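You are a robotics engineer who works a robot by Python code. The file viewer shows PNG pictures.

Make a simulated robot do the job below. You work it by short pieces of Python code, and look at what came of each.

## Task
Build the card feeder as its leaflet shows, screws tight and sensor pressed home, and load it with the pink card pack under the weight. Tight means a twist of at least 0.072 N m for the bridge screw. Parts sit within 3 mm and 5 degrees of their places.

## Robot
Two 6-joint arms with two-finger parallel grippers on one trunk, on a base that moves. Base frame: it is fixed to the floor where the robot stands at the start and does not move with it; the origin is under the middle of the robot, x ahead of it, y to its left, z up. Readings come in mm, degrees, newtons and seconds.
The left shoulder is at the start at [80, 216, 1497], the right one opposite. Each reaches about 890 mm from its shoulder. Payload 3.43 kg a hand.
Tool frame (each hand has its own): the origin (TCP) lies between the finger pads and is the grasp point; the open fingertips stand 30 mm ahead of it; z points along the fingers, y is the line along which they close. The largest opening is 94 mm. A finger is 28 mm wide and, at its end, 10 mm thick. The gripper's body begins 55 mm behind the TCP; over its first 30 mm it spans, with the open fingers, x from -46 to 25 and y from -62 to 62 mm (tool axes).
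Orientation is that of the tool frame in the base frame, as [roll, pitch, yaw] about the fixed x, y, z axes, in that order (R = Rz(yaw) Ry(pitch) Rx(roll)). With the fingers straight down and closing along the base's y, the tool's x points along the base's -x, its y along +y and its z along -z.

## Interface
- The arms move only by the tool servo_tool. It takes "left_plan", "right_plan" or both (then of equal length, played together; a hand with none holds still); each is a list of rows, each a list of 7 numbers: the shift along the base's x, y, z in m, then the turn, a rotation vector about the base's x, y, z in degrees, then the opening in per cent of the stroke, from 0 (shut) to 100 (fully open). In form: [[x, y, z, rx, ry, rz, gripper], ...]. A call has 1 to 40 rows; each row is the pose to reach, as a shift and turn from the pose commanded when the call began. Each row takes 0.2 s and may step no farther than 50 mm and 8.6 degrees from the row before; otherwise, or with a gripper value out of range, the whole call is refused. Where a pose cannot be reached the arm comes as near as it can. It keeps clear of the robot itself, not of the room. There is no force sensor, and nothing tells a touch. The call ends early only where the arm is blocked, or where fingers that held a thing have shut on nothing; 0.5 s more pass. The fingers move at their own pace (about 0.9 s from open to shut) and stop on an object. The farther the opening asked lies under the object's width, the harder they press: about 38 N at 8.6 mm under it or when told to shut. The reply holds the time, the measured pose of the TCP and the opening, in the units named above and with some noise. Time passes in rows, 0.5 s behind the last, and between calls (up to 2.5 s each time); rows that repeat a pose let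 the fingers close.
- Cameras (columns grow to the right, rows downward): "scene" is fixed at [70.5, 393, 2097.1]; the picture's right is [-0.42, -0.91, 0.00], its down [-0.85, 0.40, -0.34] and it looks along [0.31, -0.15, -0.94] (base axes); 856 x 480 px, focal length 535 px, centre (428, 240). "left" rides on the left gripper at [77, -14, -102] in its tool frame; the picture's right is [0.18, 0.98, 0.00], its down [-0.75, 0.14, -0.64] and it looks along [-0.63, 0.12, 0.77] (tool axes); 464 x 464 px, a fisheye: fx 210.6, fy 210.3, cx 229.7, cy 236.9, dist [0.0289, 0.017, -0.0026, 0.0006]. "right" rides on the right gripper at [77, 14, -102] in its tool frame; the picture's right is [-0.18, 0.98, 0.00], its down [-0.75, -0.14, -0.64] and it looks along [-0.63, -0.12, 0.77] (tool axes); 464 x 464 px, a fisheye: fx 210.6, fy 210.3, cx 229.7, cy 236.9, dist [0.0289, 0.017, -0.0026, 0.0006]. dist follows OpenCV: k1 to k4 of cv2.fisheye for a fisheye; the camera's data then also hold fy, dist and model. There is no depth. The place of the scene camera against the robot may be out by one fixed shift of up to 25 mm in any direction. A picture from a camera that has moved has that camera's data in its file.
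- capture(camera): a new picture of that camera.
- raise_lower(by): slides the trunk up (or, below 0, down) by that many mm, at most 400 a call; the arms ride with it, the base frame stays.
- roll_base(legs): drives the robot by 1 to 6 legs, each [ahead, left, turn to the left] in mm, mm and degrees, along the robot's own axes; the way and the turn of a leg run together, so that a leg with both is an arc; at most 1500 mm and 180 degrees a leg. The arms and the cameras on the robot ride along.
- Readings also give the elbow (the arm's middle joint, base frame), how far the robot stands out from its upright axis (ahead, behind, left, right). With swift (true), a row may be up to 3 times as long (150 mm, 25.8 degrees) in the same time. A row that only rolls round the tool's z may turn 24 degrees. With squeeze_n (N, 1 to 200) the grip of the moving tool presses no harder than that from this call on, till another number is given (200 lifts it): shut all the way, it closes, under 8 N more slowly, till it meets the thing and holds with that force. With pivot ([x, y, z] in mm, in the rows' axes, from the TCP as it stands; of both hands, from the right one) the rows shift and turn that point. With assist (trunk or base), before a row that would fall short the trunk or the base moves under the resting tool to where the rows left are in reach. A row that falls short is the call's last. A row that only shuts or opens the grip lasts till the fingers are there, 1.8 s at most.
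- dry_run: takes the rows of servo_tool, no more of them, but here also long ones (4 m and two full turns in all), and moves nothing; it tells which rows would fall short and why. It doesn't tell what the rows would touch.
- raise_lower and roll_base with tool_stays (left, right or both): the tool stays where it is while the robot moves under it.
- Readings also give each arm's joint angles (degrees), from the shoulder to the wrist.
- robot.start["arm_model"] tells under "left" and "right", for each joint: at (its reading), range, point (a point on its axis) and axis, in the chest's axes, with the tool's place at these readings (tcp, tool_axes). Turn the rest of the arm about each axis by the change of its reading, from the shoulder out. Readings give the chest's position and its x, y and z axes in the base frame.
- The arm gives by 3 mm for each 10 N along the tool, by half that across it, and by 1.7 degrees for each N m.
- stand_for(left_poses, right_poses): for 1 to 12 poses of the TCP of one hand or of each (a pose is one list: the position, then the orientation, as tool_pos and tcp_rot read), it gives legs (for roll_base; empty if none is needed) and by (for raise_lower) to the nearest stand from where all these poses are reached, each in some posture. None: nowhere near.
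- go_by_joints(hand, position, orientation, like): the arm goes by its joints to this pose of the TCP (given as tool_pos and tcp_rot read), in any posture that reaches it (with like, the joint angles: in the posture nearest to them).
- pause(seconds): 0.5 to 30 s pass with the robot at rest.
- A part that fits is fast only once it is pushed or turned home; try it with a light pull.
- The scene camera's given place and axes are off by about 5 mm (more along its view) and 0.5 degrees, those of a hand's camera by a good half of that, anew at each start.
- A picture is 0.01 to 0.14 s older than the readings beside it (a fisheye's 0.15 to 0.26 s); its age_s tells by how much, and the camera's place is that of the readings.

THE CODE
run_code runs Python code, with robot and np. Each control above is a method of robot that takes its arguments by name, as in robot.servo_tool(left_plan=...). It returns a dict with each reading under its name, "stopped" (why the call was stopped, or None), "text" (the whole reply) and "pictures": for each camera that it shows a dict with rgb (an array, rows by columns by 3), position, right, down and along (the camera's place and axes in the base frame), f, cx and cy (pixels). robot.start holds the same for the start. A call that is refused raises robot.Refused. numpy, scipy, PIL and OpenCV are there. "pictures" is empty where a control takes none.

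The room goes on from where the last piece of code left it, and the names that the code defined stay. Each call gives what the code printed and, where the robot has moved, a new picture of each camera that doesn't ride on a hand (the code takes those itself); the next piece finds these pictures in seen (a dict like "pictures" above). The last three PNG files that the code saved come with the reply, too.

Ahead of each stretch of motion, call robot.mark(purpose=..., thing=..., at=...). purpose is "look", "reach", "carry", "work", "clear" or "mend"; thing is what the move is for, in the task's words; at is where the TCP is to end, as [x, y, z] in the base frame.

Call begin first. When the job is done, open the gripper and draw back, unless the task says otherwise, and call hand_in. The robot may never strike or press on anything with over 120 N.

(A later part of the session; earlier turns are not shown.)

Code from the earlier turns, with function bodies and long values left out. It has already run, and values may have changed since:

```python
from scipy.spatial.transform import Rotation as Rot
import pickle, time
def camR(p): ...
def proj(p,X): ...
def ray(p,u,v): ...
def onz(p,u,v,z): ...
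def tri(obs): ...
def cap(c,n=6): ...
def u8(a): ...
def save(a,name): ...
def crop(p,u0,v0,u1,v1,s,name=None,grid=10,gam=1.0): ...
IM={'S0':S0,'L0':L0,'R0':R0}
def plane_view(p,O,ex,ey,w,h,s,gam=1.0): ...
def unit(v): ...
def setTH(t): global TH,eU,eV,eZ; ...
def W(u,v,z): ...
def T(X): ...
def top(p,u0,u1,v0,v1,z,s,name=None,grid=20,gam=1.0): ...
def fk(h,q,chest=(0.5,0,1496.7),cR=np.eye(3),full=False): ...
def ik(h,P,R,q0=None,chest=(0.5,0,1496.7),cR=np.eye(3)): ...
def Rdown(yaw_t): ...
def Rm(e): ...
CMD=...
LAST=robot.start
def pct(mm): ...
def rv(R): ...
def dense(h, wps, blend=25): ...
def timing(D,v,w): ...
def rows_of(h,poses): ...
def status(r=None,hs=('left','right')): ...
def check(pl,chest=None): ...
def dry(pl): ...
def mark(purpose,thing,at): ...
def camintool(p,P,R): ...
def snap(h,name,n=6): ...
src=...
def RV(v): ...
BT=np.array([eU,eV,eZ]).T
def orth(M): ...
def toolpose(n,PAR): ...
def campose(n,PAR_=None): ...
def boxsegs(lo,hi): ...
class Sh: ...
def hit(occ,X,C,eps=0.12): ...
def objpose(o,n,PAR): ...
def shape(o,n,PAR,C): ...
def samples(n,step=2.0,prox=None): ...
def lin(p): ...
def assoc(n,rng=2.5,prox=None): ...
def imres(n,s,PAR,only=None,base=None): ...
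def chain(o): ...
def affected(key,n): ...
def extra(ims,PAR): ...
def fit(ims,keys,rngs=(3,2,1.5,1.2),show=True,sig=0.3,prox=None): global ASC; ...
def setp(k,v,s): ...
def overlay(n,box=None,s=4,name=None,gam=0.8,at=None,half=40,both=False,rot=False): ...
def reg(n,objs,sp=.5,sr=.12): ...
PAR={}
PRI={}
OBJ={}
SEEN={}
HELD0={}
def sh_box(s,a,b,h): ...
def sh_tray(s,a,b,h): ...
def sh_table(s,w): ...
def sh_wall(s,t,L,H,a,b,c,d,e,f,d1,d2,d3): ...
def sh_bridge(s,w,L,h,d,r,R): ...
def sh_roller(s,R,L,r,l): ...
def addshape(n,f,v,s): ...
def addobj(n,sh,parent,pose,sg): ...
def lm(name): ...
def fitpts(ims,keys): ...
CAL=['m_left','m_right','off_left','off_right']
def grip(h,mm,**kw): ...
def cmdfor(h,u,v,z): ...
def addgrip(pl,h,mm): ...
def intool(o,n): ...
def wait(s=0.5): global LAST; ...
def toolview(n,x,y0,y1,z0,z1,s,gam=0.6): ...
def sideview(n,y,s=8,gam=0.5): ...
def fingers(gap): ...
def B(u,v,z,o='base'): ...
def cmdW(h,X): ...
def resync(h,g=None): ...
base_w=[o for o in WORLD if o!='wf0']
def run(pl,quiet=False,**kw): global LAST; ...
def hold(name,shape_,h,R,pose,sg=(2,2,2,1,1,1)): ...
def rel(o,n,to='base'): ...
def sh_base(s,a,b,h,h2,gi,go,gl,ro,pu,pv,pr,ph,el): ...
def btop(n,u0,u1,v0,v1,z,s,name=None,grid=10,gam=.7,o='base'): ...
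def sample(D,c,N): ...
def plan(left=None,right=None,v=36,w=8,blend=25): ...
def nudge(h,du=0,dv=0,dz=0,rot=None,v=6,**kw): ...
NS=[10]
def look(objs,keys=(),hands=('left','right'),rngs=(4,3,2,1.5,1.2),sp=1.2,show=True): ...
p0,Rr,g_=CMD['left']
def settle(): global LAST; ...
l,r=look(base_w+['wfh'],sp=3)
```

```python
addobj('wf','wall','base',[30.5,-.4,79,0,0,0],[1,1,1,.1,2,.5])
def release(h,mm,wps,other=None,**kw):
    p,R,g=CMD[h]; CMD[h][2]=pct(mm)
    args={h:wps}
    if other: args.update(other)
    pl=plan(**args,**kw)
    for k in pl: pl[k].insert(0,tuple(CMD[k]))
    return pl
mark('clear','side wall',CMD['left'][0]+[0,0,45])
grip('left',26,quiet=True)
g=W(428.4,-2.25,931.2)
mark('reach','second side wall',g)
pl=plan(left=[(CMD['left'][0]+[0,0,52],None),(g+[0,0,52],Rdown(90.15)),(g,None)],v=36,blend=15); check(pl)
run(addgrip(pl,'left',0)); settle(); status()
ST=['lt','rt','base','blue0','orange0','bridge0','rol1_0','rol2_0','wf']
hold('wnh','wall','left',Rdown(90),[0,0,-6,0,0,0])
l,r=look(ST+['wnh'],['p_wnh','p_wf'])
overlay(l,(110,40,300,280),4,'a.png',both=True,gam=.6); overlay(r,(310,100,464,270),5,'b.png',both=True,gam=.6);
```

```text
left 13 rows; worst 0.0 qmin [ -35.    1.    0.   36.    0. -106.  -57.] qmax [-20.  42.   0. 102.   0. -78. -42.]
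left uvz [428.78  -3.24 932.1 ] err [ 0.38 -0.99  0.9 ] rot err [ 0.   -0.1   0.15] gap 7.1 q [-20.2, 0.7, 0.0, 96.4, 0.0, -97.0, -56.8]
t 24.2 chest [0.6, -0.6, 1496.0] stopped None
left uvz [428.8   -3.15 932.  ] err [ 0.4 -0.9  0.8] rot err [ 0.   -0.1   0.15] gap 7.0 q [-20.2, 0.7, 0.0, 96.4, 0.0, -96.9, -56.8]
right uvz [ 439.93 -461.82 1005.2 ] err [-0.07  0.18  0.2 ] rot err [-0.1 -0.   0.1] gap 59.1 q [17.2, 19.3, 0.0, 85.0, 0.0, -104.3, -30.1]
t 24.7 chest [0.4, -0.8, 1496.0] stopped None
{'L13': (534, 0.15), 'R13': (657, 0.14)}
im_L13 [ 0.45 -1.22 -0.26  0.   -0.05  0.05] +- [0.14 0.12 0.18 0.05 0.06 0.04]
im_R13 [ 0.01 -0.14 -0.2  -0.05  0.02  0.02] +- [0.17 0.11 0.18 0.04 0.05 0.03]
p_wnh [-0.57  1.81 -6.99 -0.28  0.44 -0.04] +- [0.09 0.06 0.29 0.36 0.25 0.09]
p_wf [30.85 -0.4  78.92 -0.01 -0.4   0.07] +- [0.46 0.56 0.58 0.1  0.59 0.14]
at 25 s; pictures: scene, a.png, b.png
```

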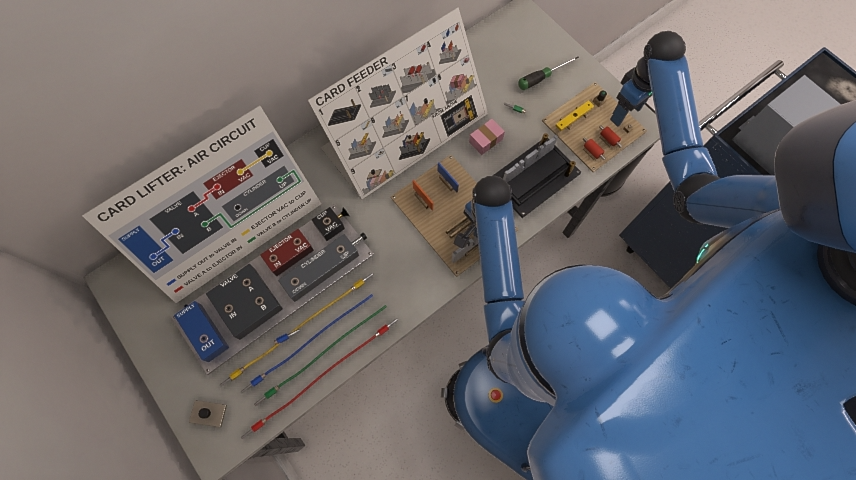

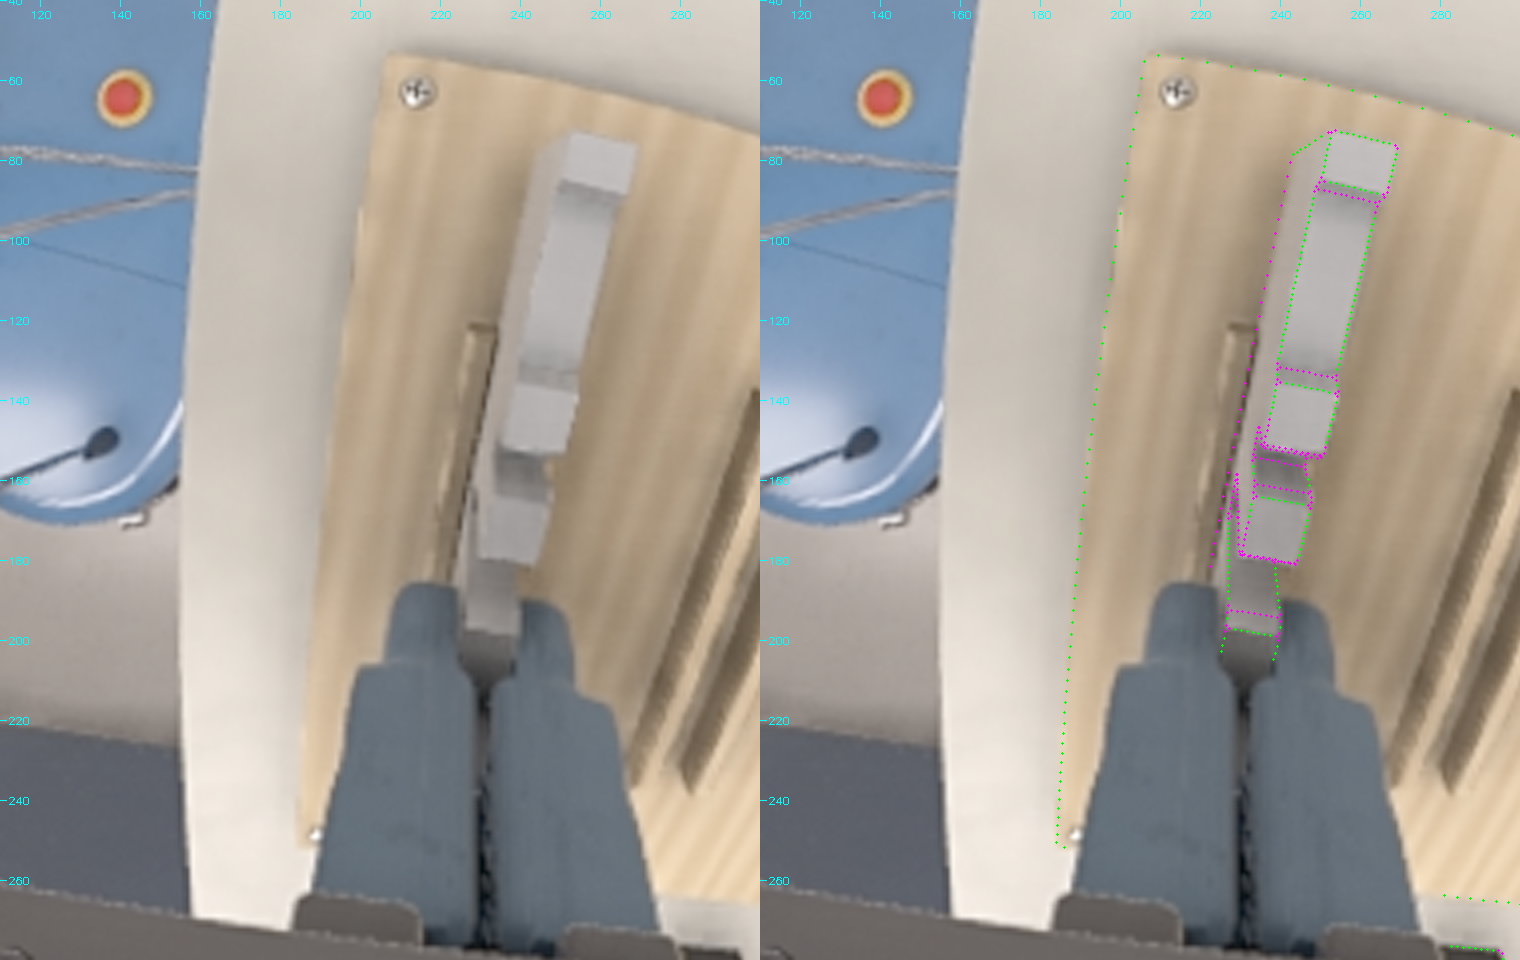

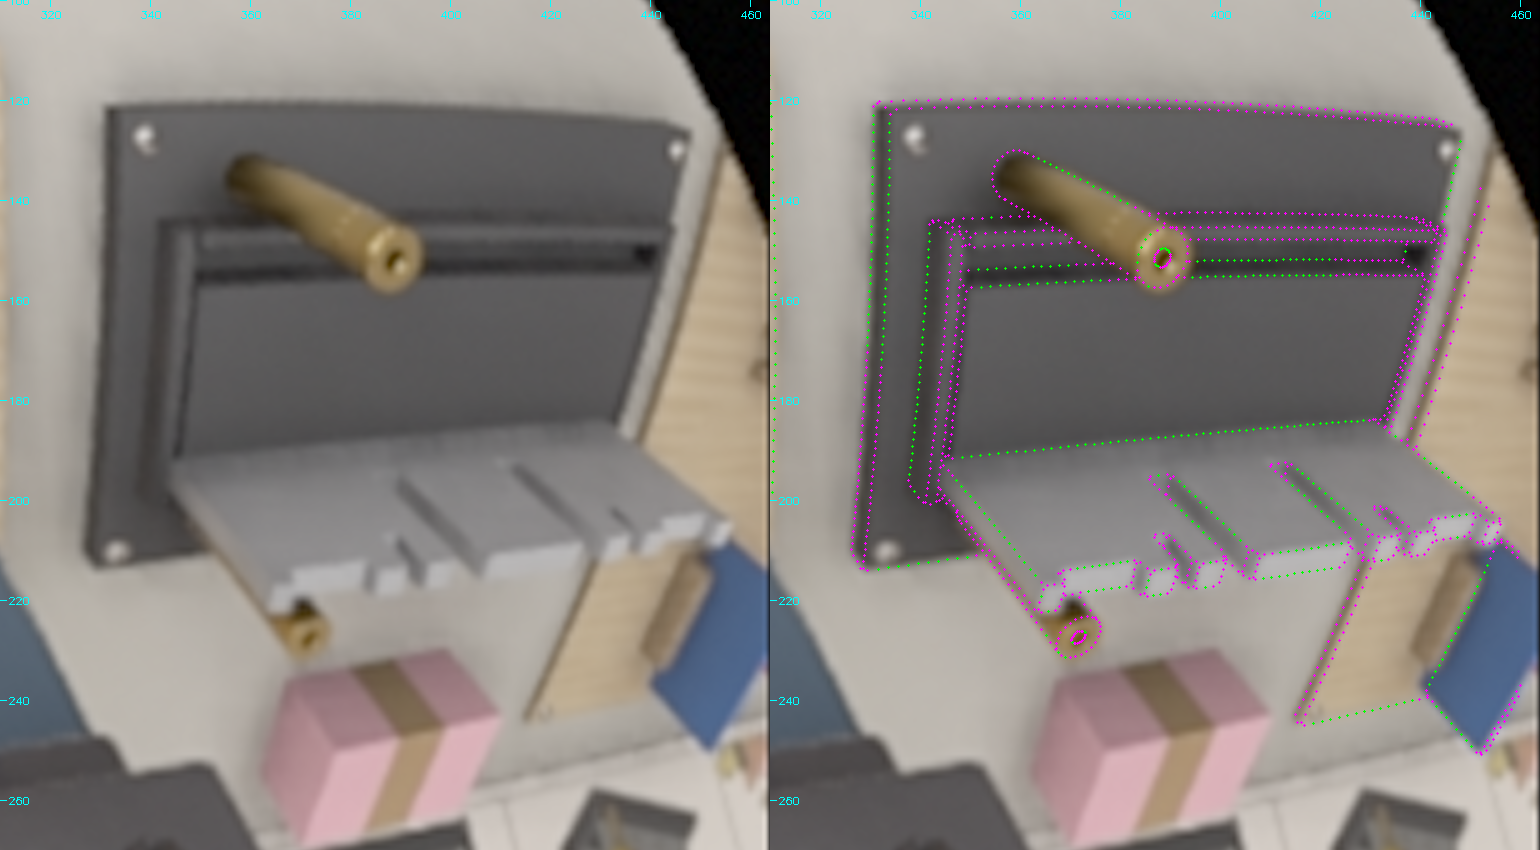

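```python
def aim(o,n,uvz,rot=(0,0,0),pt=(0,0,0),to='base',useim=True,keepR=False):
    # commanded tool pose that brings point pt of held object o to uvz in frame 'to'
    h=OBJ[chain(o)[-1]][1]; n=n if IM[n]['cam']==h else IM[n]['with'][h]
    Pb,Rb=objpose(to,n,PAR); p,r=objpose(o,n,PAR); Pc,Rc,_=IM[n]['cmd']; Pt,Rt=toolpose(n,PAR)
    dR=np.eye(3) if keepR else Rb@RV(rot)@r.T
    x=p+r@np.array(pt,float); off=(Pt-Pc) if useim else BT@PAR['off_'+h][:3]
    return Pb+Rb@np.array(uvz,float)-dR@(x-Pt)-off, dR@Rc
def join(h,*parts):
    # chain several plans of one hand into one call, without a stop row in between
    keep=list(CMD[h]); out=[]
    for i,(wps,kw) in enumerate(parts):
        ps=plan(**{h:wps},**kw)[h]; CMD[h]=list(ps[-1]); out+=ps if i==len(parts)-1 else ps[:-2]+ps[-1:]
    CMD[h]=keep; return {h:out}
def liftrows(h,zs):
    p,R,g=CMD[h]; return [(p+[0,0,z],R,g) for z in zs]
def after(h,rows,wps,**kw):
    keep=list(CMD[h]); CMD[h]=list(rows[-1]); ps=plan(**{h:wps},**kw)[h]; CMD[h]=keep; return {h:rows+ps}
P_,R_=aim('wnh',l,(-30,0,25),pt=(0,0,-69),keepR=True)
mark('carry','second side wall',P_-[0,0,15])
pl=after('left',liftrows('left',[3,10,20]),[(CMD['left'][0]+[0,0,36],None),(P_+W(0,60,14),None),(P_+W(0,8,8),None),(P_,None)],v=32,blend=14); check(pl)
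run(pl); settle()
l0=l
l,r=look(ST+['wnh'],['p_wnh','p_wf']); print(rel('wnh',l))
overlay(l,(110,40,340,280),3.4,'a.png',both=True,gam=.6); overlay(r,(310,100,464,270),5,'b.png',both=True,gam=.6);
```

```text
left 14 rows; worst 0.0 qmin [ -40.    1.    0.   56.    0. -103.  -57.] qmax [-20.  31.   0. 102.   0. -88. -37.]
left uvz [ 451.59 -234.52  953.2 ] err [ 0.89 -1.22  2.12] rot err [-0.    0.1   0.15] gap 7.0 q [-40.0, 31.7, 0.0, 56.0, 0.1, -87.7, -37.0]
t 27.8 chest [1.1, 1.0, 1496.0] stopped None
{'L14': (651, 0.13), 'R14': (630, 0.15)}
im_L14 [-0.13 -2.87 -0.09 -0.05  0.13  0.04] +- [0.11 0.11 0.12 0.05 0.06 0.04]
im_R14 [-0.18 -0.3  -0.27 -0.01 -0.01  0.05] +- [0.17 0.12 0.18 0.04 0.06 0.03]
p_wnh [-0.64  1.87 -6.7  -0.11  0.42 -0.14] +- [0.06 0.04 0.17 0.17 0.18 0.06]
p_wf [30.76 -0.46 79.01  0.    0.08 -0.  ] +- [0.12 0.1  0.17 0.08 0.24 0.07]
[-30.2   -1.17  94.45  -0.23   0.55  -0.02]
at 28 s; pictures: scene, a.png, b.png
```

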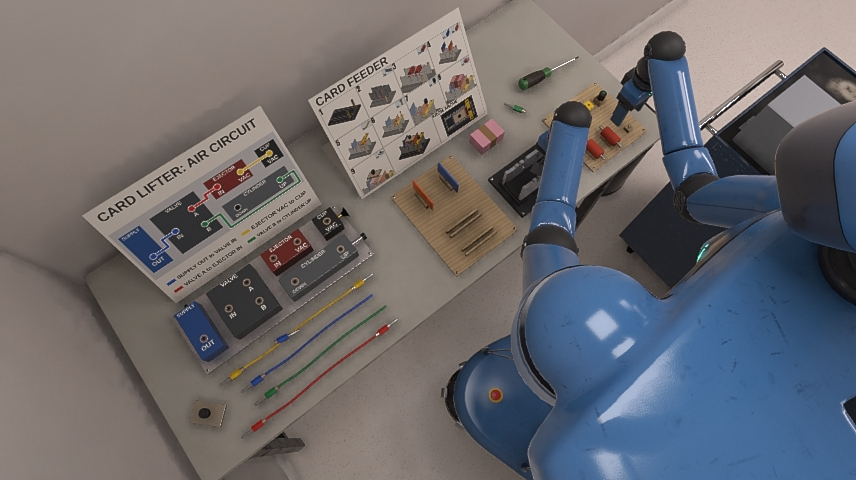

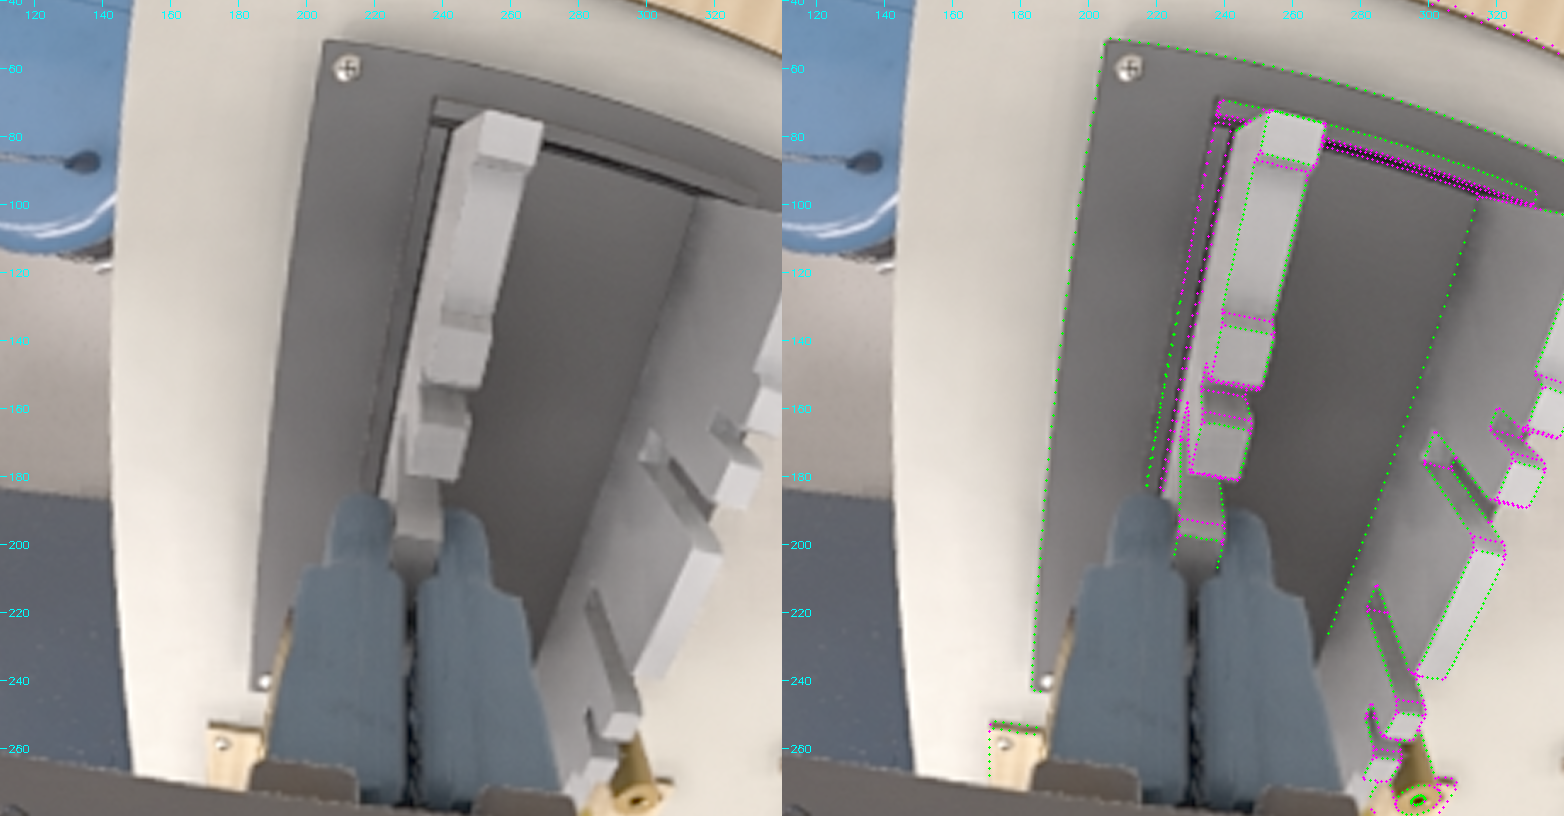

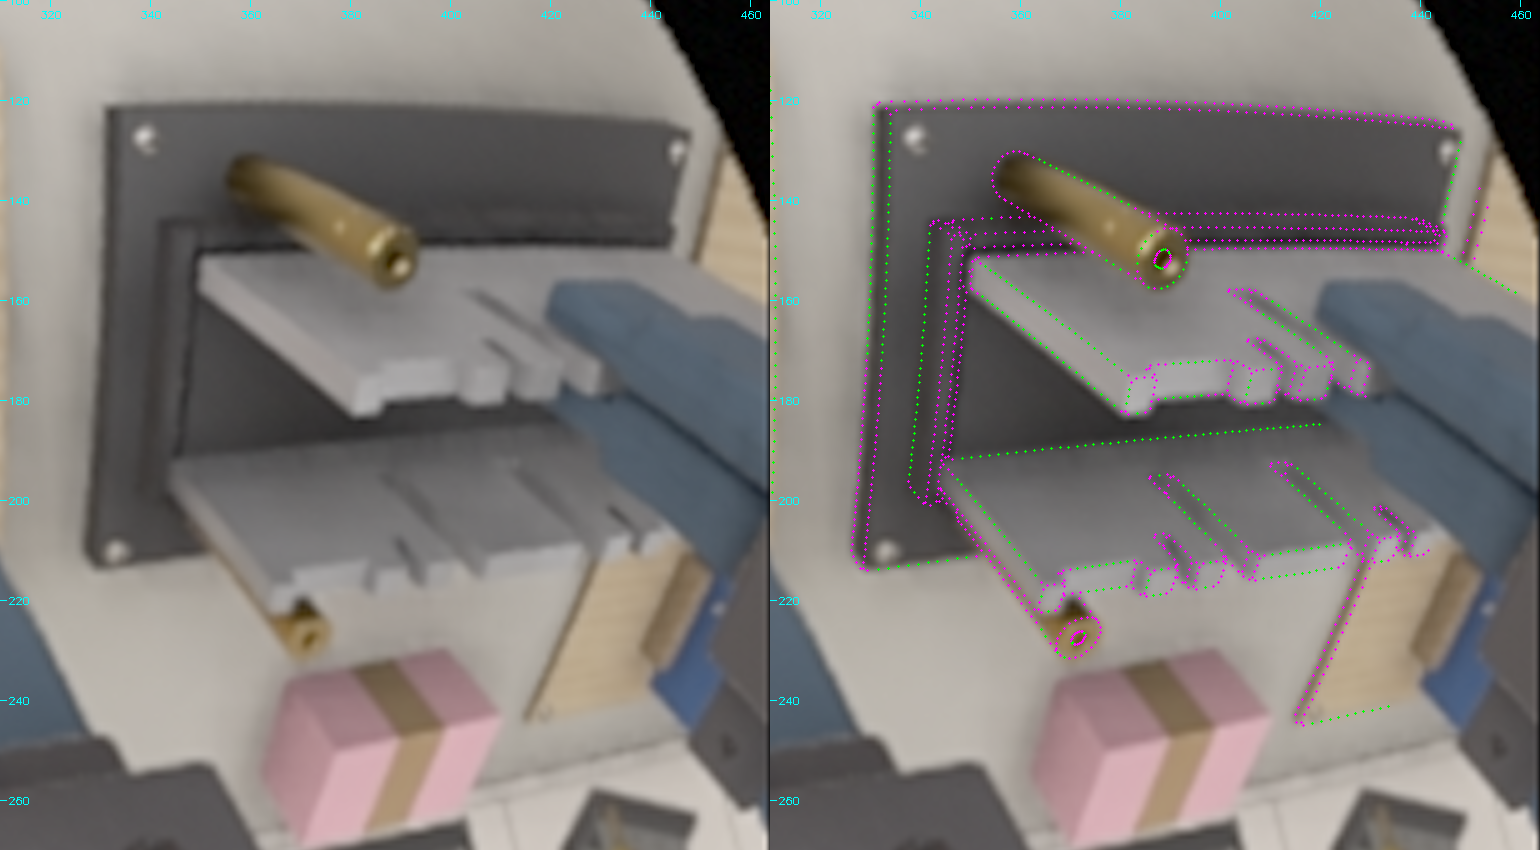

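```python
def down(h,du,dv,zs,rot=None,**kw):
    p0,Rr,g=CMD[h]
    if rot is not None: Rr=RV(BT@np.array(rot,float))@Rr
    return run({h:[(p0+W(du,dv,-z),Rr,g) for z in zs]},**kw)
down('left',.5,1.3,[0.5,2.5,7,12,15,16.2]); settle()
l,r=look(ST+['wnh'],['p_wnh','p_wf'],sp=2); print(rel('wnh',l))
overlay(l,(110,40,340,280),3.4,'a.png',both=True,gam=.6);
```

```text
left uvz [ 452.32 -233.55  937.4 ] err [ 1.12 -1.55  2.52] rot err [-0.    0.2   0.15] gap 7.0 q [-39.7, 32.1, 0.0, 52.5, 0.2, -84.7, -37.3]
t 29.6 chest [0.0, -0.3, 1496.8] stopped None
{'L15': (624, 0.12), 'R15': (622, 0.16)}
im_L15 [-0.   -2.53  1.15 -0.02  0.12  0.06] +- [0.11 0.1  0.13 0.05 0.06 0.04]
im_R15 [-0.56 -0.52 -0.34  0.02 -0.02  0.04] +- [0.18 0.12 0.19 0.04 0.06 0.04]
p_wnh [-0.63  1.86 -6.66 -0.14  0.5  -0.13] +- [0.07 0.04 0.17 0.17 0.2  0.06]
p_wf [30.76 -0.5  79.05  0.01 -0.04 -0.01] +- [0.12 0.11 0.18 0.08 0.21 0.07]
[-29.56   0.46  79.55  -0.23   0.62   0.01]
at 30 s; pictures: scene, a.png
```

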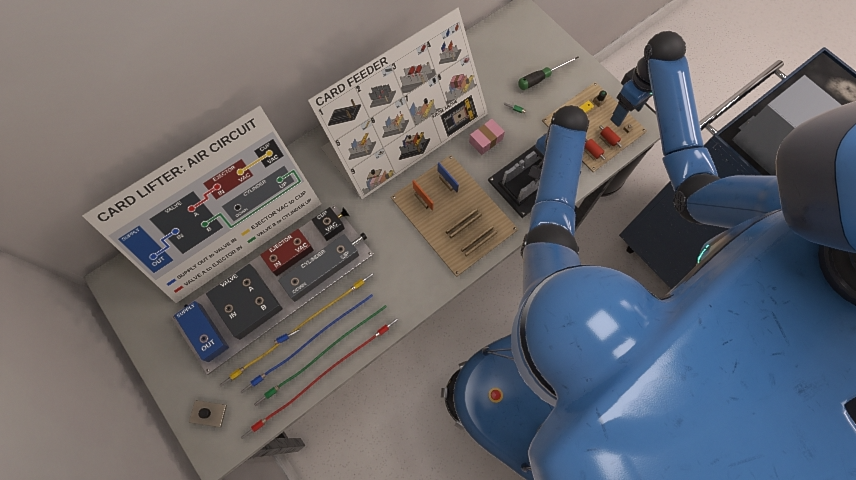

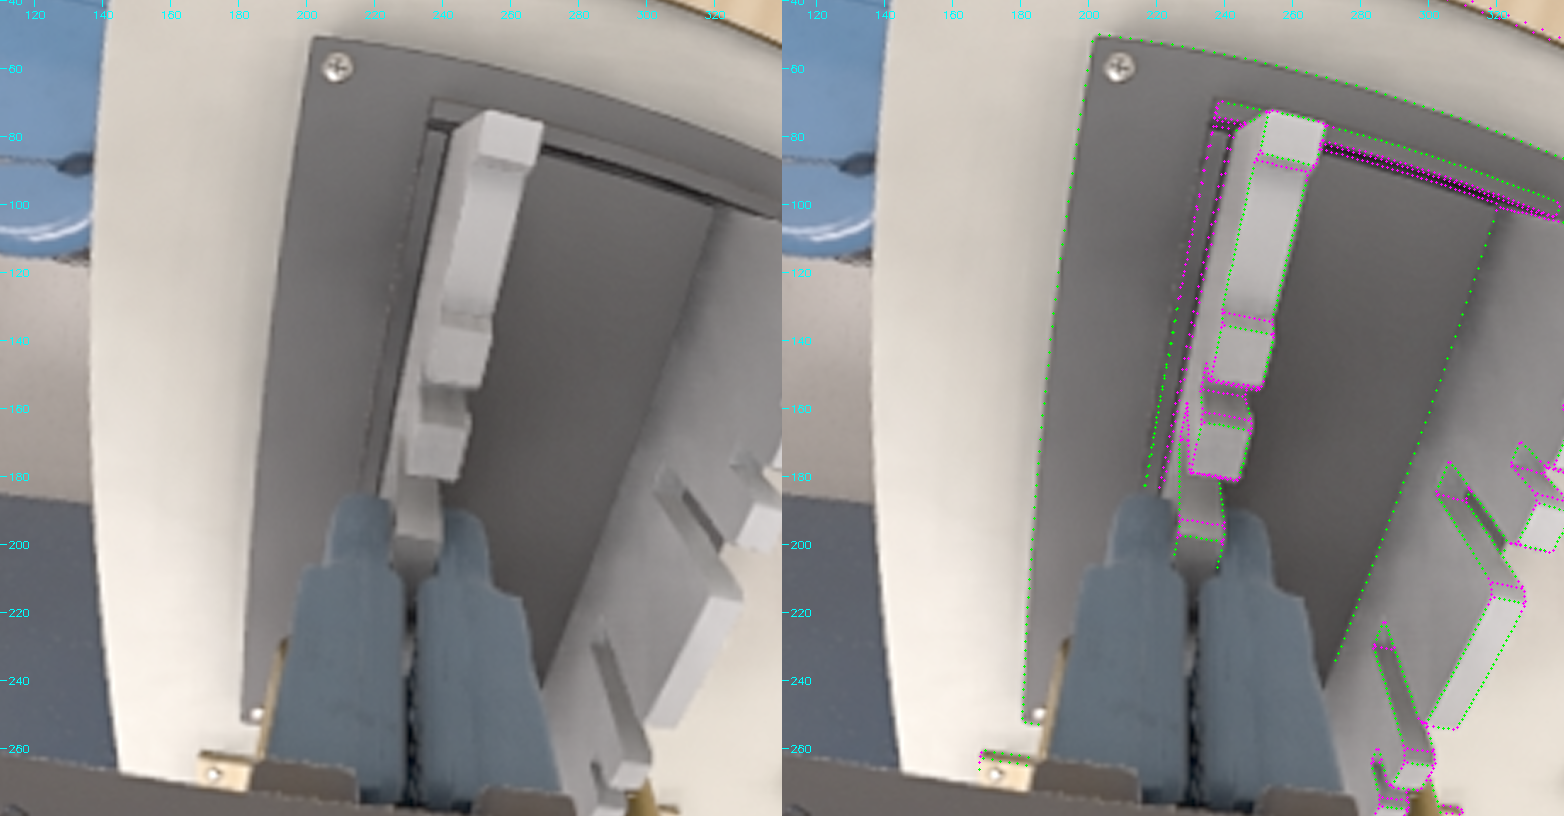

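```python
addobj('wn','wall','base',[-30,.3,79,0,0,0],[1,1,1,.1,2,.5]); ST.append('wn')
mark('clear','second side wall',CMD['left'][0]+[0,0,50])
grip('left',26,quiet=True)
gr=cmdfor('right',441.2,-464,892)
mark('reach','roller',gr)
pl=plan(left=[(CMD['left'][0]+[0,0,55],None),(W(604.4,-40,968),Rdown(180.2),22)],right=[(gr+[0,0,32],Rdown(180.2),42)],blend=22); check(pl)
run(pl); settle()
l,r=look(ST,['p_wn','p_wf'])
overlay(l,(0,0,400,280),4,'a.png',gam=.7); overlay(r,(80,60,464,290),4,'b.png',gam=.7);
```

```text
left 16 rows; worst 0.0 qmin [-40.  28.   0.  55.   0. -96. -37.] qmax [-13.  32.   0.  68.   0. -87.  26.]
right 16 rows; worst 0.0 qmin [  17.   19.    0.   70.   -0. -104.  -30.] qmax [ 17.  20.   0.  85.  -0. -90. -30.]
left uvz [605.28 -41.07 970.  ] err [ 0.88 -1.07  2.  ] rot err [-0.1  0.1  0.2] gap 22.9 q [-13.2, 30.4, 0.0, 61.1, 0.2, -91.5, 26.3]
right uvz [ 441.76 -463.25  923.9 ] err [ 0.66  0.22 -0.65] rot err [-0.1 -0.2 -0.2] gap 42.0 q [17.2, 19.2, 0.0, 70.6, 0.0, -89.5, -30.0]
t 34.4 chest [-0.6, 0.1, 1496.0] stopped None
{'L16': (589, 0.21), 'R16': (702, 0.19)}
im_L16 [ 0.71 -0.19  0.45 -0.05  0.16  0.13] +- [0.14 0.09 0.11 0.05 0.06 0.03]
im_R16 [-0.41  0.55 -1.   -0.17 -0.12 -0.11] +- [0.11 0.08 0.14 0.05 0.05 0.04]
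p_wn [-30.12   0.22  79.38  -0.02  -0.29   0.12] +- [0.32 0.68 0.47 0.1  0.33 0.22]
p_wf [30.68 -0.48 79.38  0.03 -0.08 -0.09] +- [0.15 0.17 0.13 0.09 0.28 0.1 ]
at 35 s; pictures: scene, a.png, b.png
```

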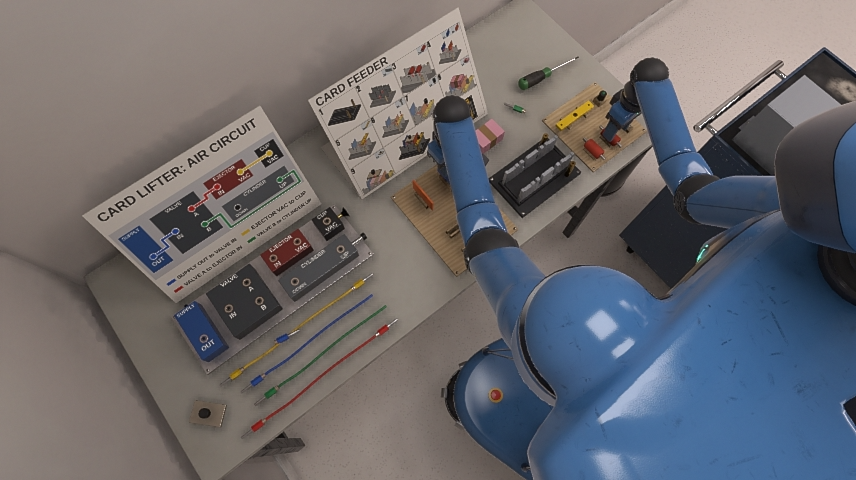

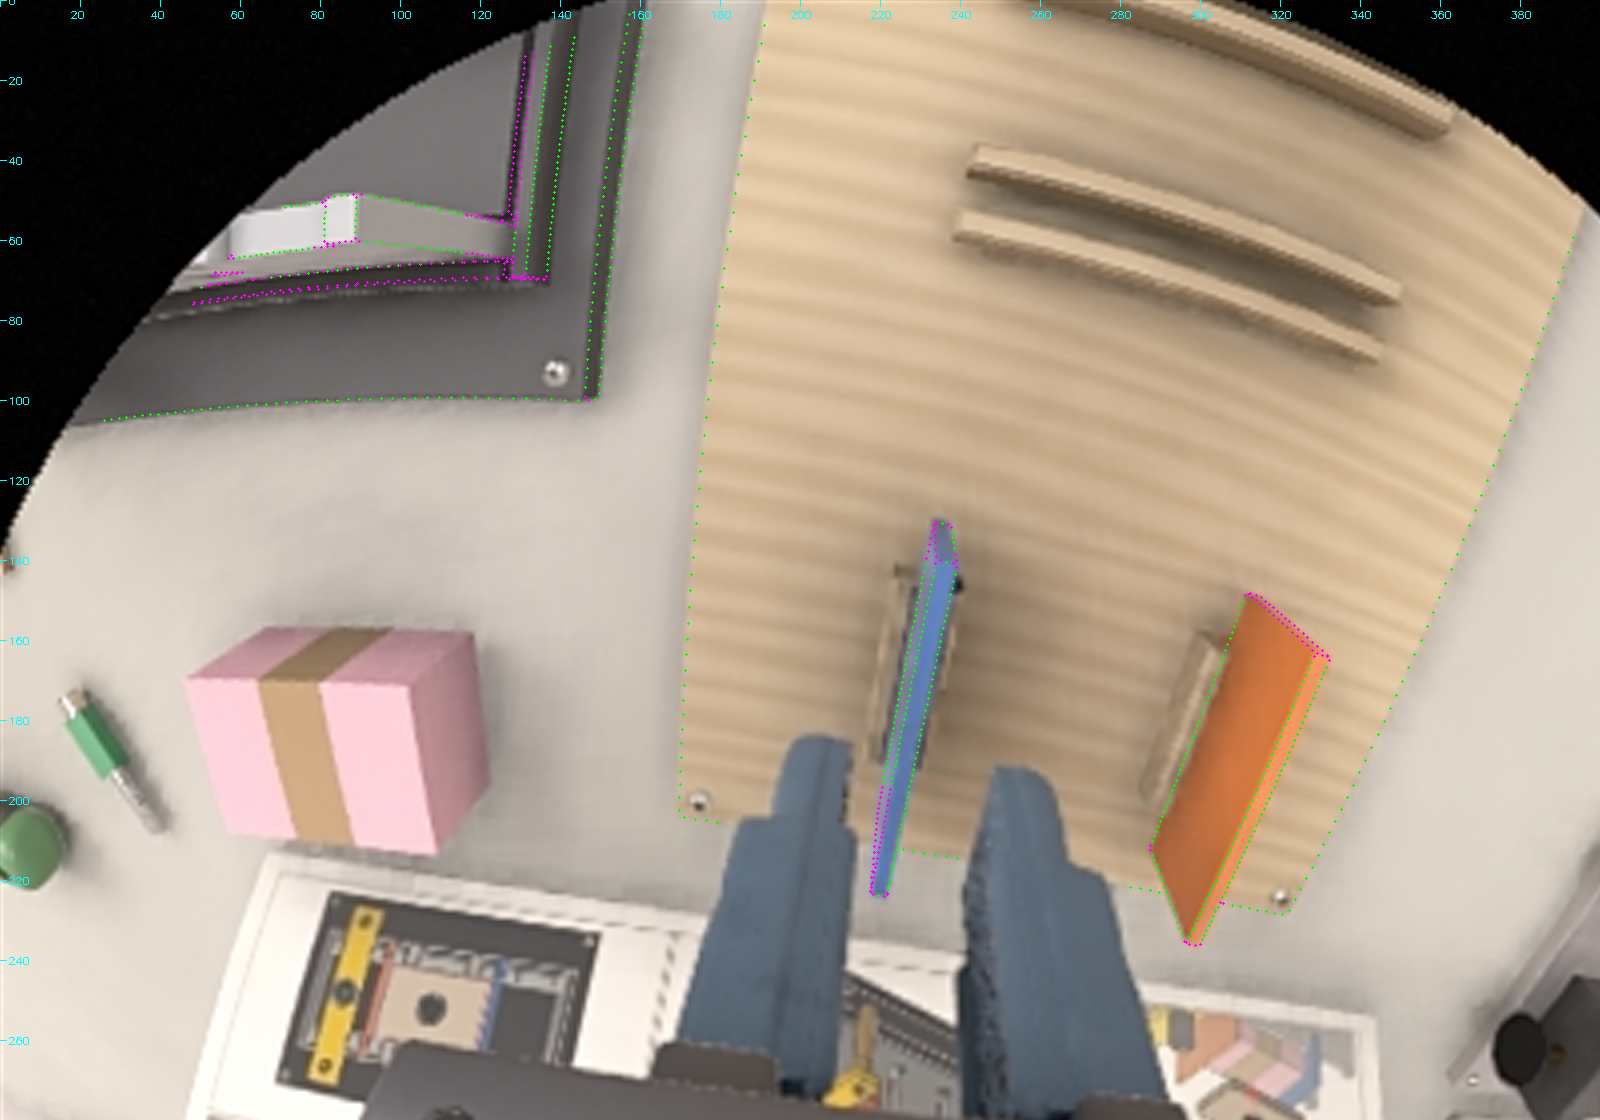

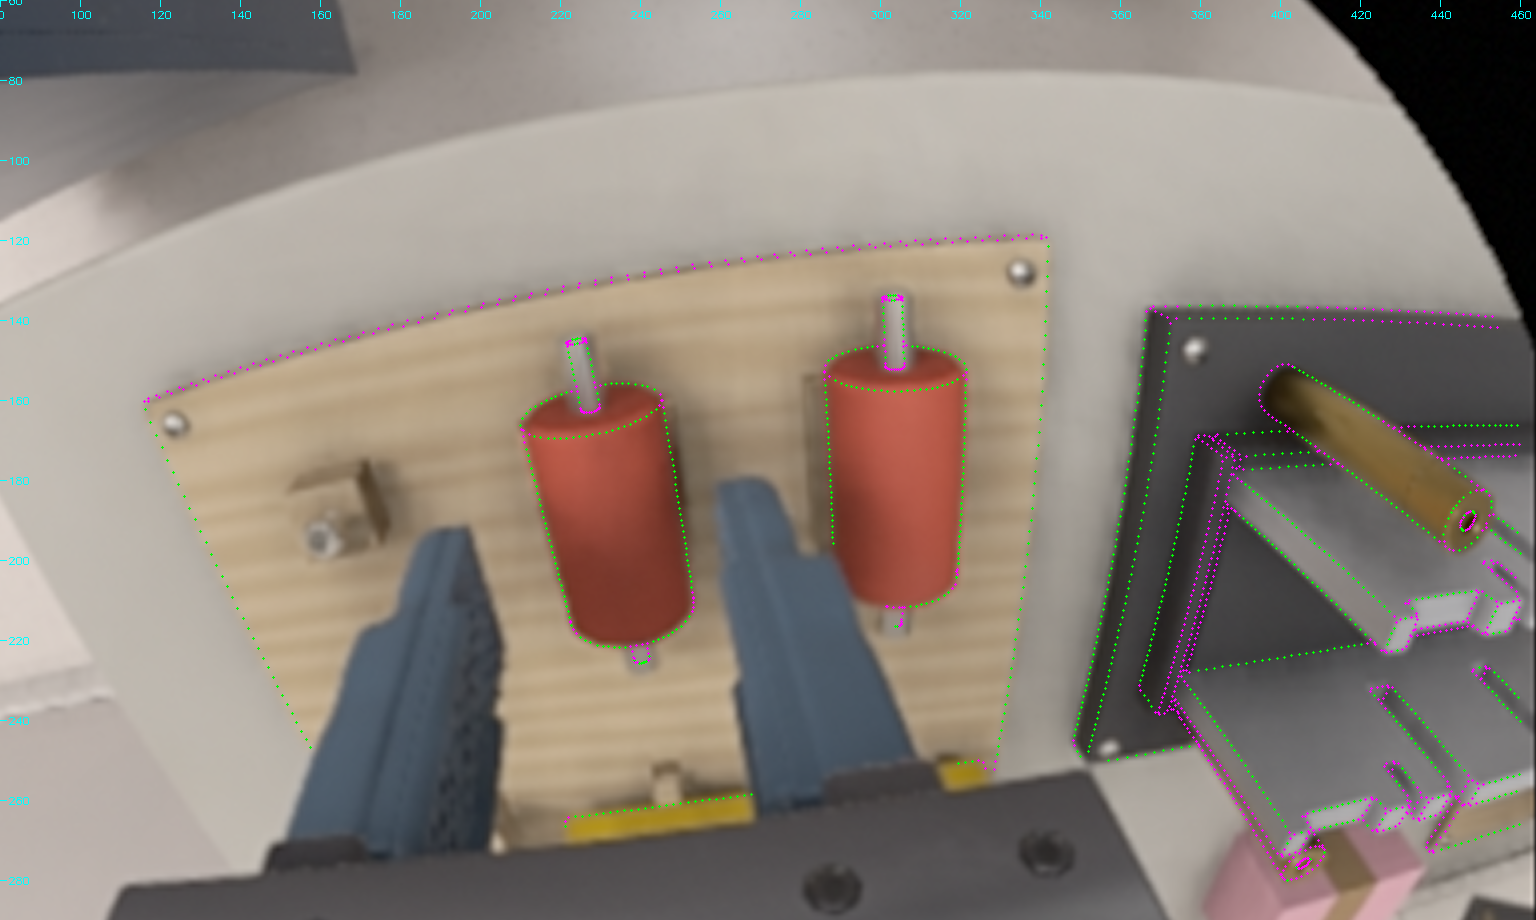

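```python
src=src.replace("s=Sh(R.T@(C-P)); SHAPE","s=Sh(R.T@(C-P)); s.gap=IM[n].get('gap'); SHAPE")
src=src.replace("vis&=~hit(fingers(q['gap']),(X-P)@R,R.T@(C-P))","vis&=(~hit(fingers(q['gap']),(X-P)@R,R.T@(C-P)))|np.array([o.startswith('fing') for o in shs])[K]")
src=src.replace("(g-.8,g+12,5,32,14.5),(g-1.5,g+24,-60,9,16.5)","(g-.3,g+12,2,32,15),(g-3,g+17,-60,4,15.5)")
src=src.replace("""            r+=[(P-p['tcp'])/.7,rv(R@p['R'].T)/.12,(P+R@MOUNT[h][0]-p['position'])/.8,""","""            k=4 if p.get('lag') else 1
            r+=[(P-p['tcp'])/1.1/k,rv(R@p['R'].T)/.15,(P+R@MOUNT[h][0]-p['position'])/1.1/k,""")
exec(src)
def sh_fing(s,x,t1,t2,zs,zt):
    g=s.gap/2
    for k in(1,-1):
        s.seg([[[x,k*(g+t1),5],[x,k*(g+t1),20]],[[x,k*(g+t2),-4],[x,k*(g+t2),-38]],[[x,k*(g+3),zt],[x,k*(g+7),zt]]])
addshape('fing',sh_fing,[14,10.3,14.6,0,29.5],[.3,1,1,0,.5])
for h in('left','right'): HELD0['fing_'+h]=np.eye(3); addobj('fing_'+h,'fing',h,[0]*6,0)
for n in ['L1','L2','L8','L9','L10','R1']: IM[n]['lag']=True; PRI['im_'+n]=(np.zeros(6),np.array([3,3,3,.3,.3,.3]))
for n in SEEN:
    f='fing_'+IM[n]['cam']
    if f not in SEEN[n]: SEEN[n]=SEEN[n]+[f]
def reg(n,objs,sp=.5,sr=.12):
    SEEN[n]=list(objs)
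    if IM[n]['cam']!='scene': setp('im_'+n,[0]*6,[sp]*3+[sr]*3); SEEN[n].append('fing_'+IM[n]['cam'])
def gfit(ims,rngs=(2,1.5,1.2),show=True):
    objs=sorted({o for n in ims for o in SEEN[n]})
    fit(ims,CAL+['im_'+n for n in ims]+['p_tab']+['p_'+o for o in objs]+sorted({'s_'+OBJ[o][0] for o in objs}),rngs,show=show)
setp('s_roller',[14,48,3,78],[1,2,0,3]); PAR['s_wall'][2]=70
GI=['L0','L1','L2','R0','R1','L3','L7','L11','R11','L14','R14','L16','R16']
t=time.time(); gfit(GI,(3,2,1.5,1.2)); print(time.time()-t)
save(np.hstack([toolview('R16',14,-45,45,-50,45,8),toolview('L16',14,-45,45,-50,45,8)]),'a.png')
print(intool('rol2_0','R16'))
```

```text
{'L0': (1147, 0.17), 'L1': (1351, 0.13), 'L2': (793, 0.13), 'R0': (475, 0.16), 'R1': (679, 0.13), 'L3': (869, 0.12), 'L7': (871, 0.13), 'L11': (727, 0.16), 'R11': (598, 0.14), 'L14': (688, 0.13), 'R14': (695, 0.13), 'L16': (663, 0.16), 'R16': (784, 0.17)}
m_left [-0.27  0.95  1.96  0.14  0.05  0.13  0.01 -0.25  0.01] +- [0.26 0.1  0.51 0.09 0.1  0.04 0.1  0.38 0.37]
m_right [ 0.94 -0.48 -2.42 -0.2  -0.01 -0.13 -0.08  0.1  -0.03] +- [0.28 0.15 0.54 0.12 0.14 0.05 0.16 0.54 0.46]
off_left [ 0.52  0.12  0.05  0.04 -0.03 -0.09] +- [0.4  0.4  0.4  0.06 0.06 0.06]
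off_right [ 0.    0.1  -0.48  0.   -0.05 -0.  ] +- [0.49 0.5  0.49 0.07 0.07 0.07]
im_L0 [-0.28  0.11 -0.28  0.04  0.02 -0.14] +- [0.37 0.36 0.37 0.06 0.07 0.06]
im_L1 [-0.08 -0.63  1.57  0.06 -0.03 -0.1 ] +- [0.37 0.34 0.34 0.07 0.08 0.05]
im_L2 [-0.74  0.41  0.78 -0.13 -0.2   0.1 ] +- [0.34 0.35 0.33 0.07 0.07 0.06]
im_R0 [ 0.01  0.15  0.24  0.07  0.01 -0.03] +- [0.4  0.4  0.41 0.08 0.08 0.07]
im_R1 [ 0.22 -0.4  -0.34 -0.04  0.01  0.02] +- [0.47 0.44 0.5  0.08 0.09 0.07]
im_L3 [ 0.17  0.21  0.04 -0.08 -0.01  0.05] +- [0.33 0.34 0.33 0.07 0.06 0.06]
im_L7 [ 0.66  0.3  -0.81 -0.06  0.03  0.03] +- [0.33 0.34 0.33 0.07 0.06 0.06]
im_L11 [-0.03  0.08  0.34  0.02  0.06  0.05] +- [0.36 0.36 0.34 0.07 0.08 0.06]
im_R11 [ 0.12 -0.42 -0.45  0.02  0.01  0.06] +- [0.46 0.44 0.48 0.08 0.09 0.07]
im_L14 [ 0.07 -1.3   0.84  0.02  0.07  0.07] +- [0.37 0.36 0.35 0.07 0.08 0.06]
im_R14 [-0.03 -0.65 -0.4   0.02  0.    0.06] +- [0.45 0.44 0.48 0.08 0.08 0.07]
im_L16 [ 0.6  -0.78  0.65 -0.01  0.1   0.09] +- [0.38 0.36 0.34 0.08 0.08 0.06]
im_R16 [-0.15  0.37 -0.95 -0.14 -0.1  -0.07] +- [0.44 0.43 0.47 0.08 0.08 0.07]
p_tab [  0.     0.   851.59   0.     0.     0.  ] +- [0.   0.   0.59 0.   0.   0.  ]
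p_base [ 481.47 -231.61    0.      0.      0.      0.21] +- [0.28 0.28 0.   0.   0.   0.05]
p_blue0 [605.48 -41.23  57.5    0.11  -0.03   0.31] +- [0.35 0.34 0.24 0.15 0.13 0.1 ]
p_bridge0 [ 547.23 -431.59   22.31   -0.01    0.03    0.24] +- [0.37 0.37 0.26 0.15 0.19 0.14]
p_fing_left [0. 0. 0. 0. 0. 0.] +- [0. 0. 0. 0. 0. 0.]
p_fing_right [0. 0. 0. 0. 0. 0.] +- [0. 0. 0. 0. 0. 0.]
p_lt [530.5   -1.62   0.     0.     0.     0.27] +- [0.35 0.36 0.   0.   0.   0.06]
p_orange0 [604.97  38.78  57.77   0.45  -0.05   0.23] +- [0.37 0.38 0.27 0.1  0.13 0.09]
p_rol1_0 [ 441.97 -401.81   18.57    0.      0.02    0.16] +- [0.33 0.33 0.23 0.   0.18 0.19]
p_rol2_0 [ 442.44 -461.84   18.29    0.      0.      0.12] +- [0.36 0.36 0.29 0.   0.19 0.19]
p_rt [ 497.25 -461.86    0.      0.      0.      0.27] +- [0.4  0.39 0.   0.   0.   0.12]
p_wf [30.6  -0.41 78.5   0.   -0.03 -0.  ] +- [0.09 0.1  0.18 0.06 0.17 0.06]
p_wf0 [490.43  -1.8   72.74   0.12  -0.14   0.19] +- [0.32 0.35 0.28 0.13 0.14 0.06]
p_wf1 [490.52  -1.76  72.79   0.18  -0.88   0.42] +- [0.33 0.35 0.29 0.26 0.39 0.11]
p_wfh [ 0.05 -0.34 -4.65  0.33  0.03 -0.06] +- [0.07 0.23 0.52 0.24 0.23 0.08]
p_wn [-29.99  -0.05  78.91  -0.01  -0.17   0.04] +- [0.32 0.68 0.49 0.1  0.32 0.22]
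p_wn0 [430.46  -2.11  72.6    0.06  -0.04   0.16] +- [0.33 0.35 0.25 0.08 0.11 0.06]
p_wnh [ 0.01  1.64 -6.46 -0.13  0.13 -0.06] +- [0.07 0.23 0.52 0.21 0.21 0.08]
s_base [135.98 204.09   9.5   21.61  24.76  35.34  84.24  39.    49.96 -65.94   6.75  73.15  90.31] +- [0.17 0.24 0.17 0.17 0.07 0.1  0.21 0.09 0.08 0.12 0.04 0.2  0.12]
s_blue [79.27  3.99 38.93] +- [0.21 0.08 0.2 ]
s_bridge [ 22.11 120.44   8.87  50.26   2.38   5.76] +- [0.14 0.37 0.2  0.27 0.19 0.15]
s_fing [13.93 10.39 14.9   0.   29.52] +- [0.23 0.06 0.05 0.   0.45]
s_lt [269.71 199.2    4.4 ] +- [0.41 0.26 0.27]
s_orange [79.58  3.8  43.98] +- [0.24 0.05 0.29]
s_roller [13.9  47.83  3.   77.59] +- [0.04 0.14 0.   0.3 ]
s_rt [199.23 199.3    4.27] +- [0.47 0.5  0.44]
s_wall [ 7.83 84.78 70.   17.1  28.86 37.56 44.68 53.2  78.62 41.87 13.88  5.01] +- [0.02 0.1  0.   0.04 0.05 0.06 0.09 0.07 0.1  0.48 0.24 0.07]
8.29193902015686
(array([-1.35,  1.3 , 53.24]), array([[-1., -0., -0.],
       [-0.,  1., -0.],
       [ 0., -0., -1.]]))
at 35 s; pictures: a.png
```

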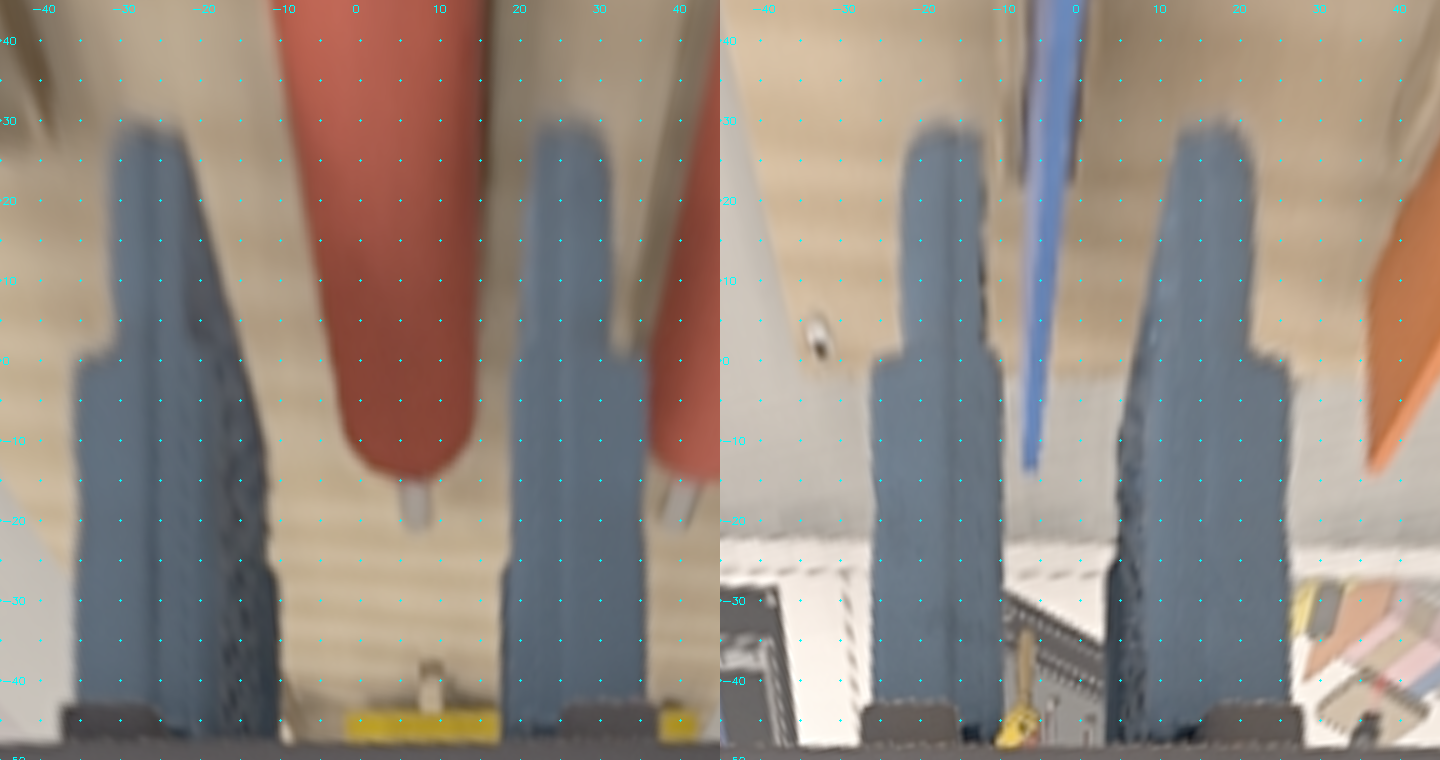

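```python
def graspcmd(o,n,depth,pt=(0,0,0)):
    P,R=objpose(o,n,PAR); Pt,Rt=toolpose(n,PAR)
    return P+R@np.array(pt,float)+[0,0,depth]-(Pt-IM[n]['cmd'][0])
g=graspcmd('rol2_0','R16',23.5)
run(addgrip(plan(right=[(g,None)],v=15),'right',0)); settle()
ST.remove('rol2_0'); hold('rolh','roller','right',Rdown(180),[0,0,-23.5,0,0,0],(2,2,2,0,1,1))
l,r=look(ST+['rolh'],['p_rolh']); print(LAST['right_finger_gap'])
assert 24<LAST['right_finger_gap']<29
P_,R_=aim('rolh',r,(0.3,22.8,88),keepR=True)
mark('carry','roller',P_-[0,0,47])
p0=CMD['right'][0]
pl=after('right',liftrows('right',[4,15]),[(np.r_[p0[:2],P_[2]+20]+W(5,25,0),None),(P_+W(0,-10,20),None),(P_,None)],v=34,blend=40); check(pl)
run(pl); settle()
l,r=look(ST+['rolh'],['p_rolh','p_wf','p_wn']); print(rel('rolh',r))
overlay(r,(80,60,400,290),4.5,'a.png',gam=.7);
```

```text
right uvz [ 442.3  -463.58  894.1 ] err [-0.29 -1.28 -0.71] rot err [ 0.  -0.1 -0.1] gap 26.5 q [17.0, 20.6, 0.0, 63.3, 0.0, -83.7, -29.9]
t 37.2 chest [-0.8, 0.4, 1496.0] stopped None
{'L17': (643, 0.17), 'R17': (691, 0.17)}
im_L17 [ 0.17 -0.18  0.68 -0.03  0.1   0.06] +- [0.11 0.09 0.1  0.05 0.06 0.03]
im_R17 [ 0.09 -0.25 -0.45  0.01  0.01 -0.04] +- [0.13 0.08 0.14 0.05 0.06 0.04]
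p_rolh [  0.03  -0.69 -24.21   0.     0.32   1.74] +- [0.29 0.12 0.46 0.   0.68 0.22]
26.5
right 15 rows; worst 0.0 qmin [ -15.   15.    0.   64.   -0. -103.  -30.] qmax [ 17.  21.   0.  88.   0. -85.   2.]
right uvz [ 481.3  -206.87  963.4 ] err [-0.24  1.09 -1.33] rot err [ 0.  -0.1 -0.2] gap 26.5 q [-15.3, 15.1, 0.0, 83.9, -0.1, -98.9, 2.5]
t 41.1 chest [-0.5, -0.0, 1495.9] stopped None
{'L18': (653, 0.16), 'R18': (942, 0.18)}
im_L18 [ 0.1  -0.34  0.59 -0.02  0.09  0.05] +- [0.15 0.09 0.11 0.05 0.06 0.03]
im_R18 [-0.5   1.05 -0.4  -0.07 -0.08 -0.11] +- [0.11 0.1  0.1  0.03 0.05 0.02]
p_rolh [ -1.31  -0.04 -23.01   0.    -1.08   0.96] +- [0.46 0.15 0.62 0.   0.51 0.27]
p_wf [30.36 -0.24 78.61 -0.01 -0.27  0.05] +- [0.13 0.14 0.21 0.07 0.25 0.08]
p_wn [-29.74   0.75  78.92   0.02   0.07   0.09] +- [0.12 0.12 0.18 0.09 0.26 0.06]
[-1.59 24.73 89.24 -0.08 -1.21  0.85]
at 42 s; pictures: scene, a.png
```

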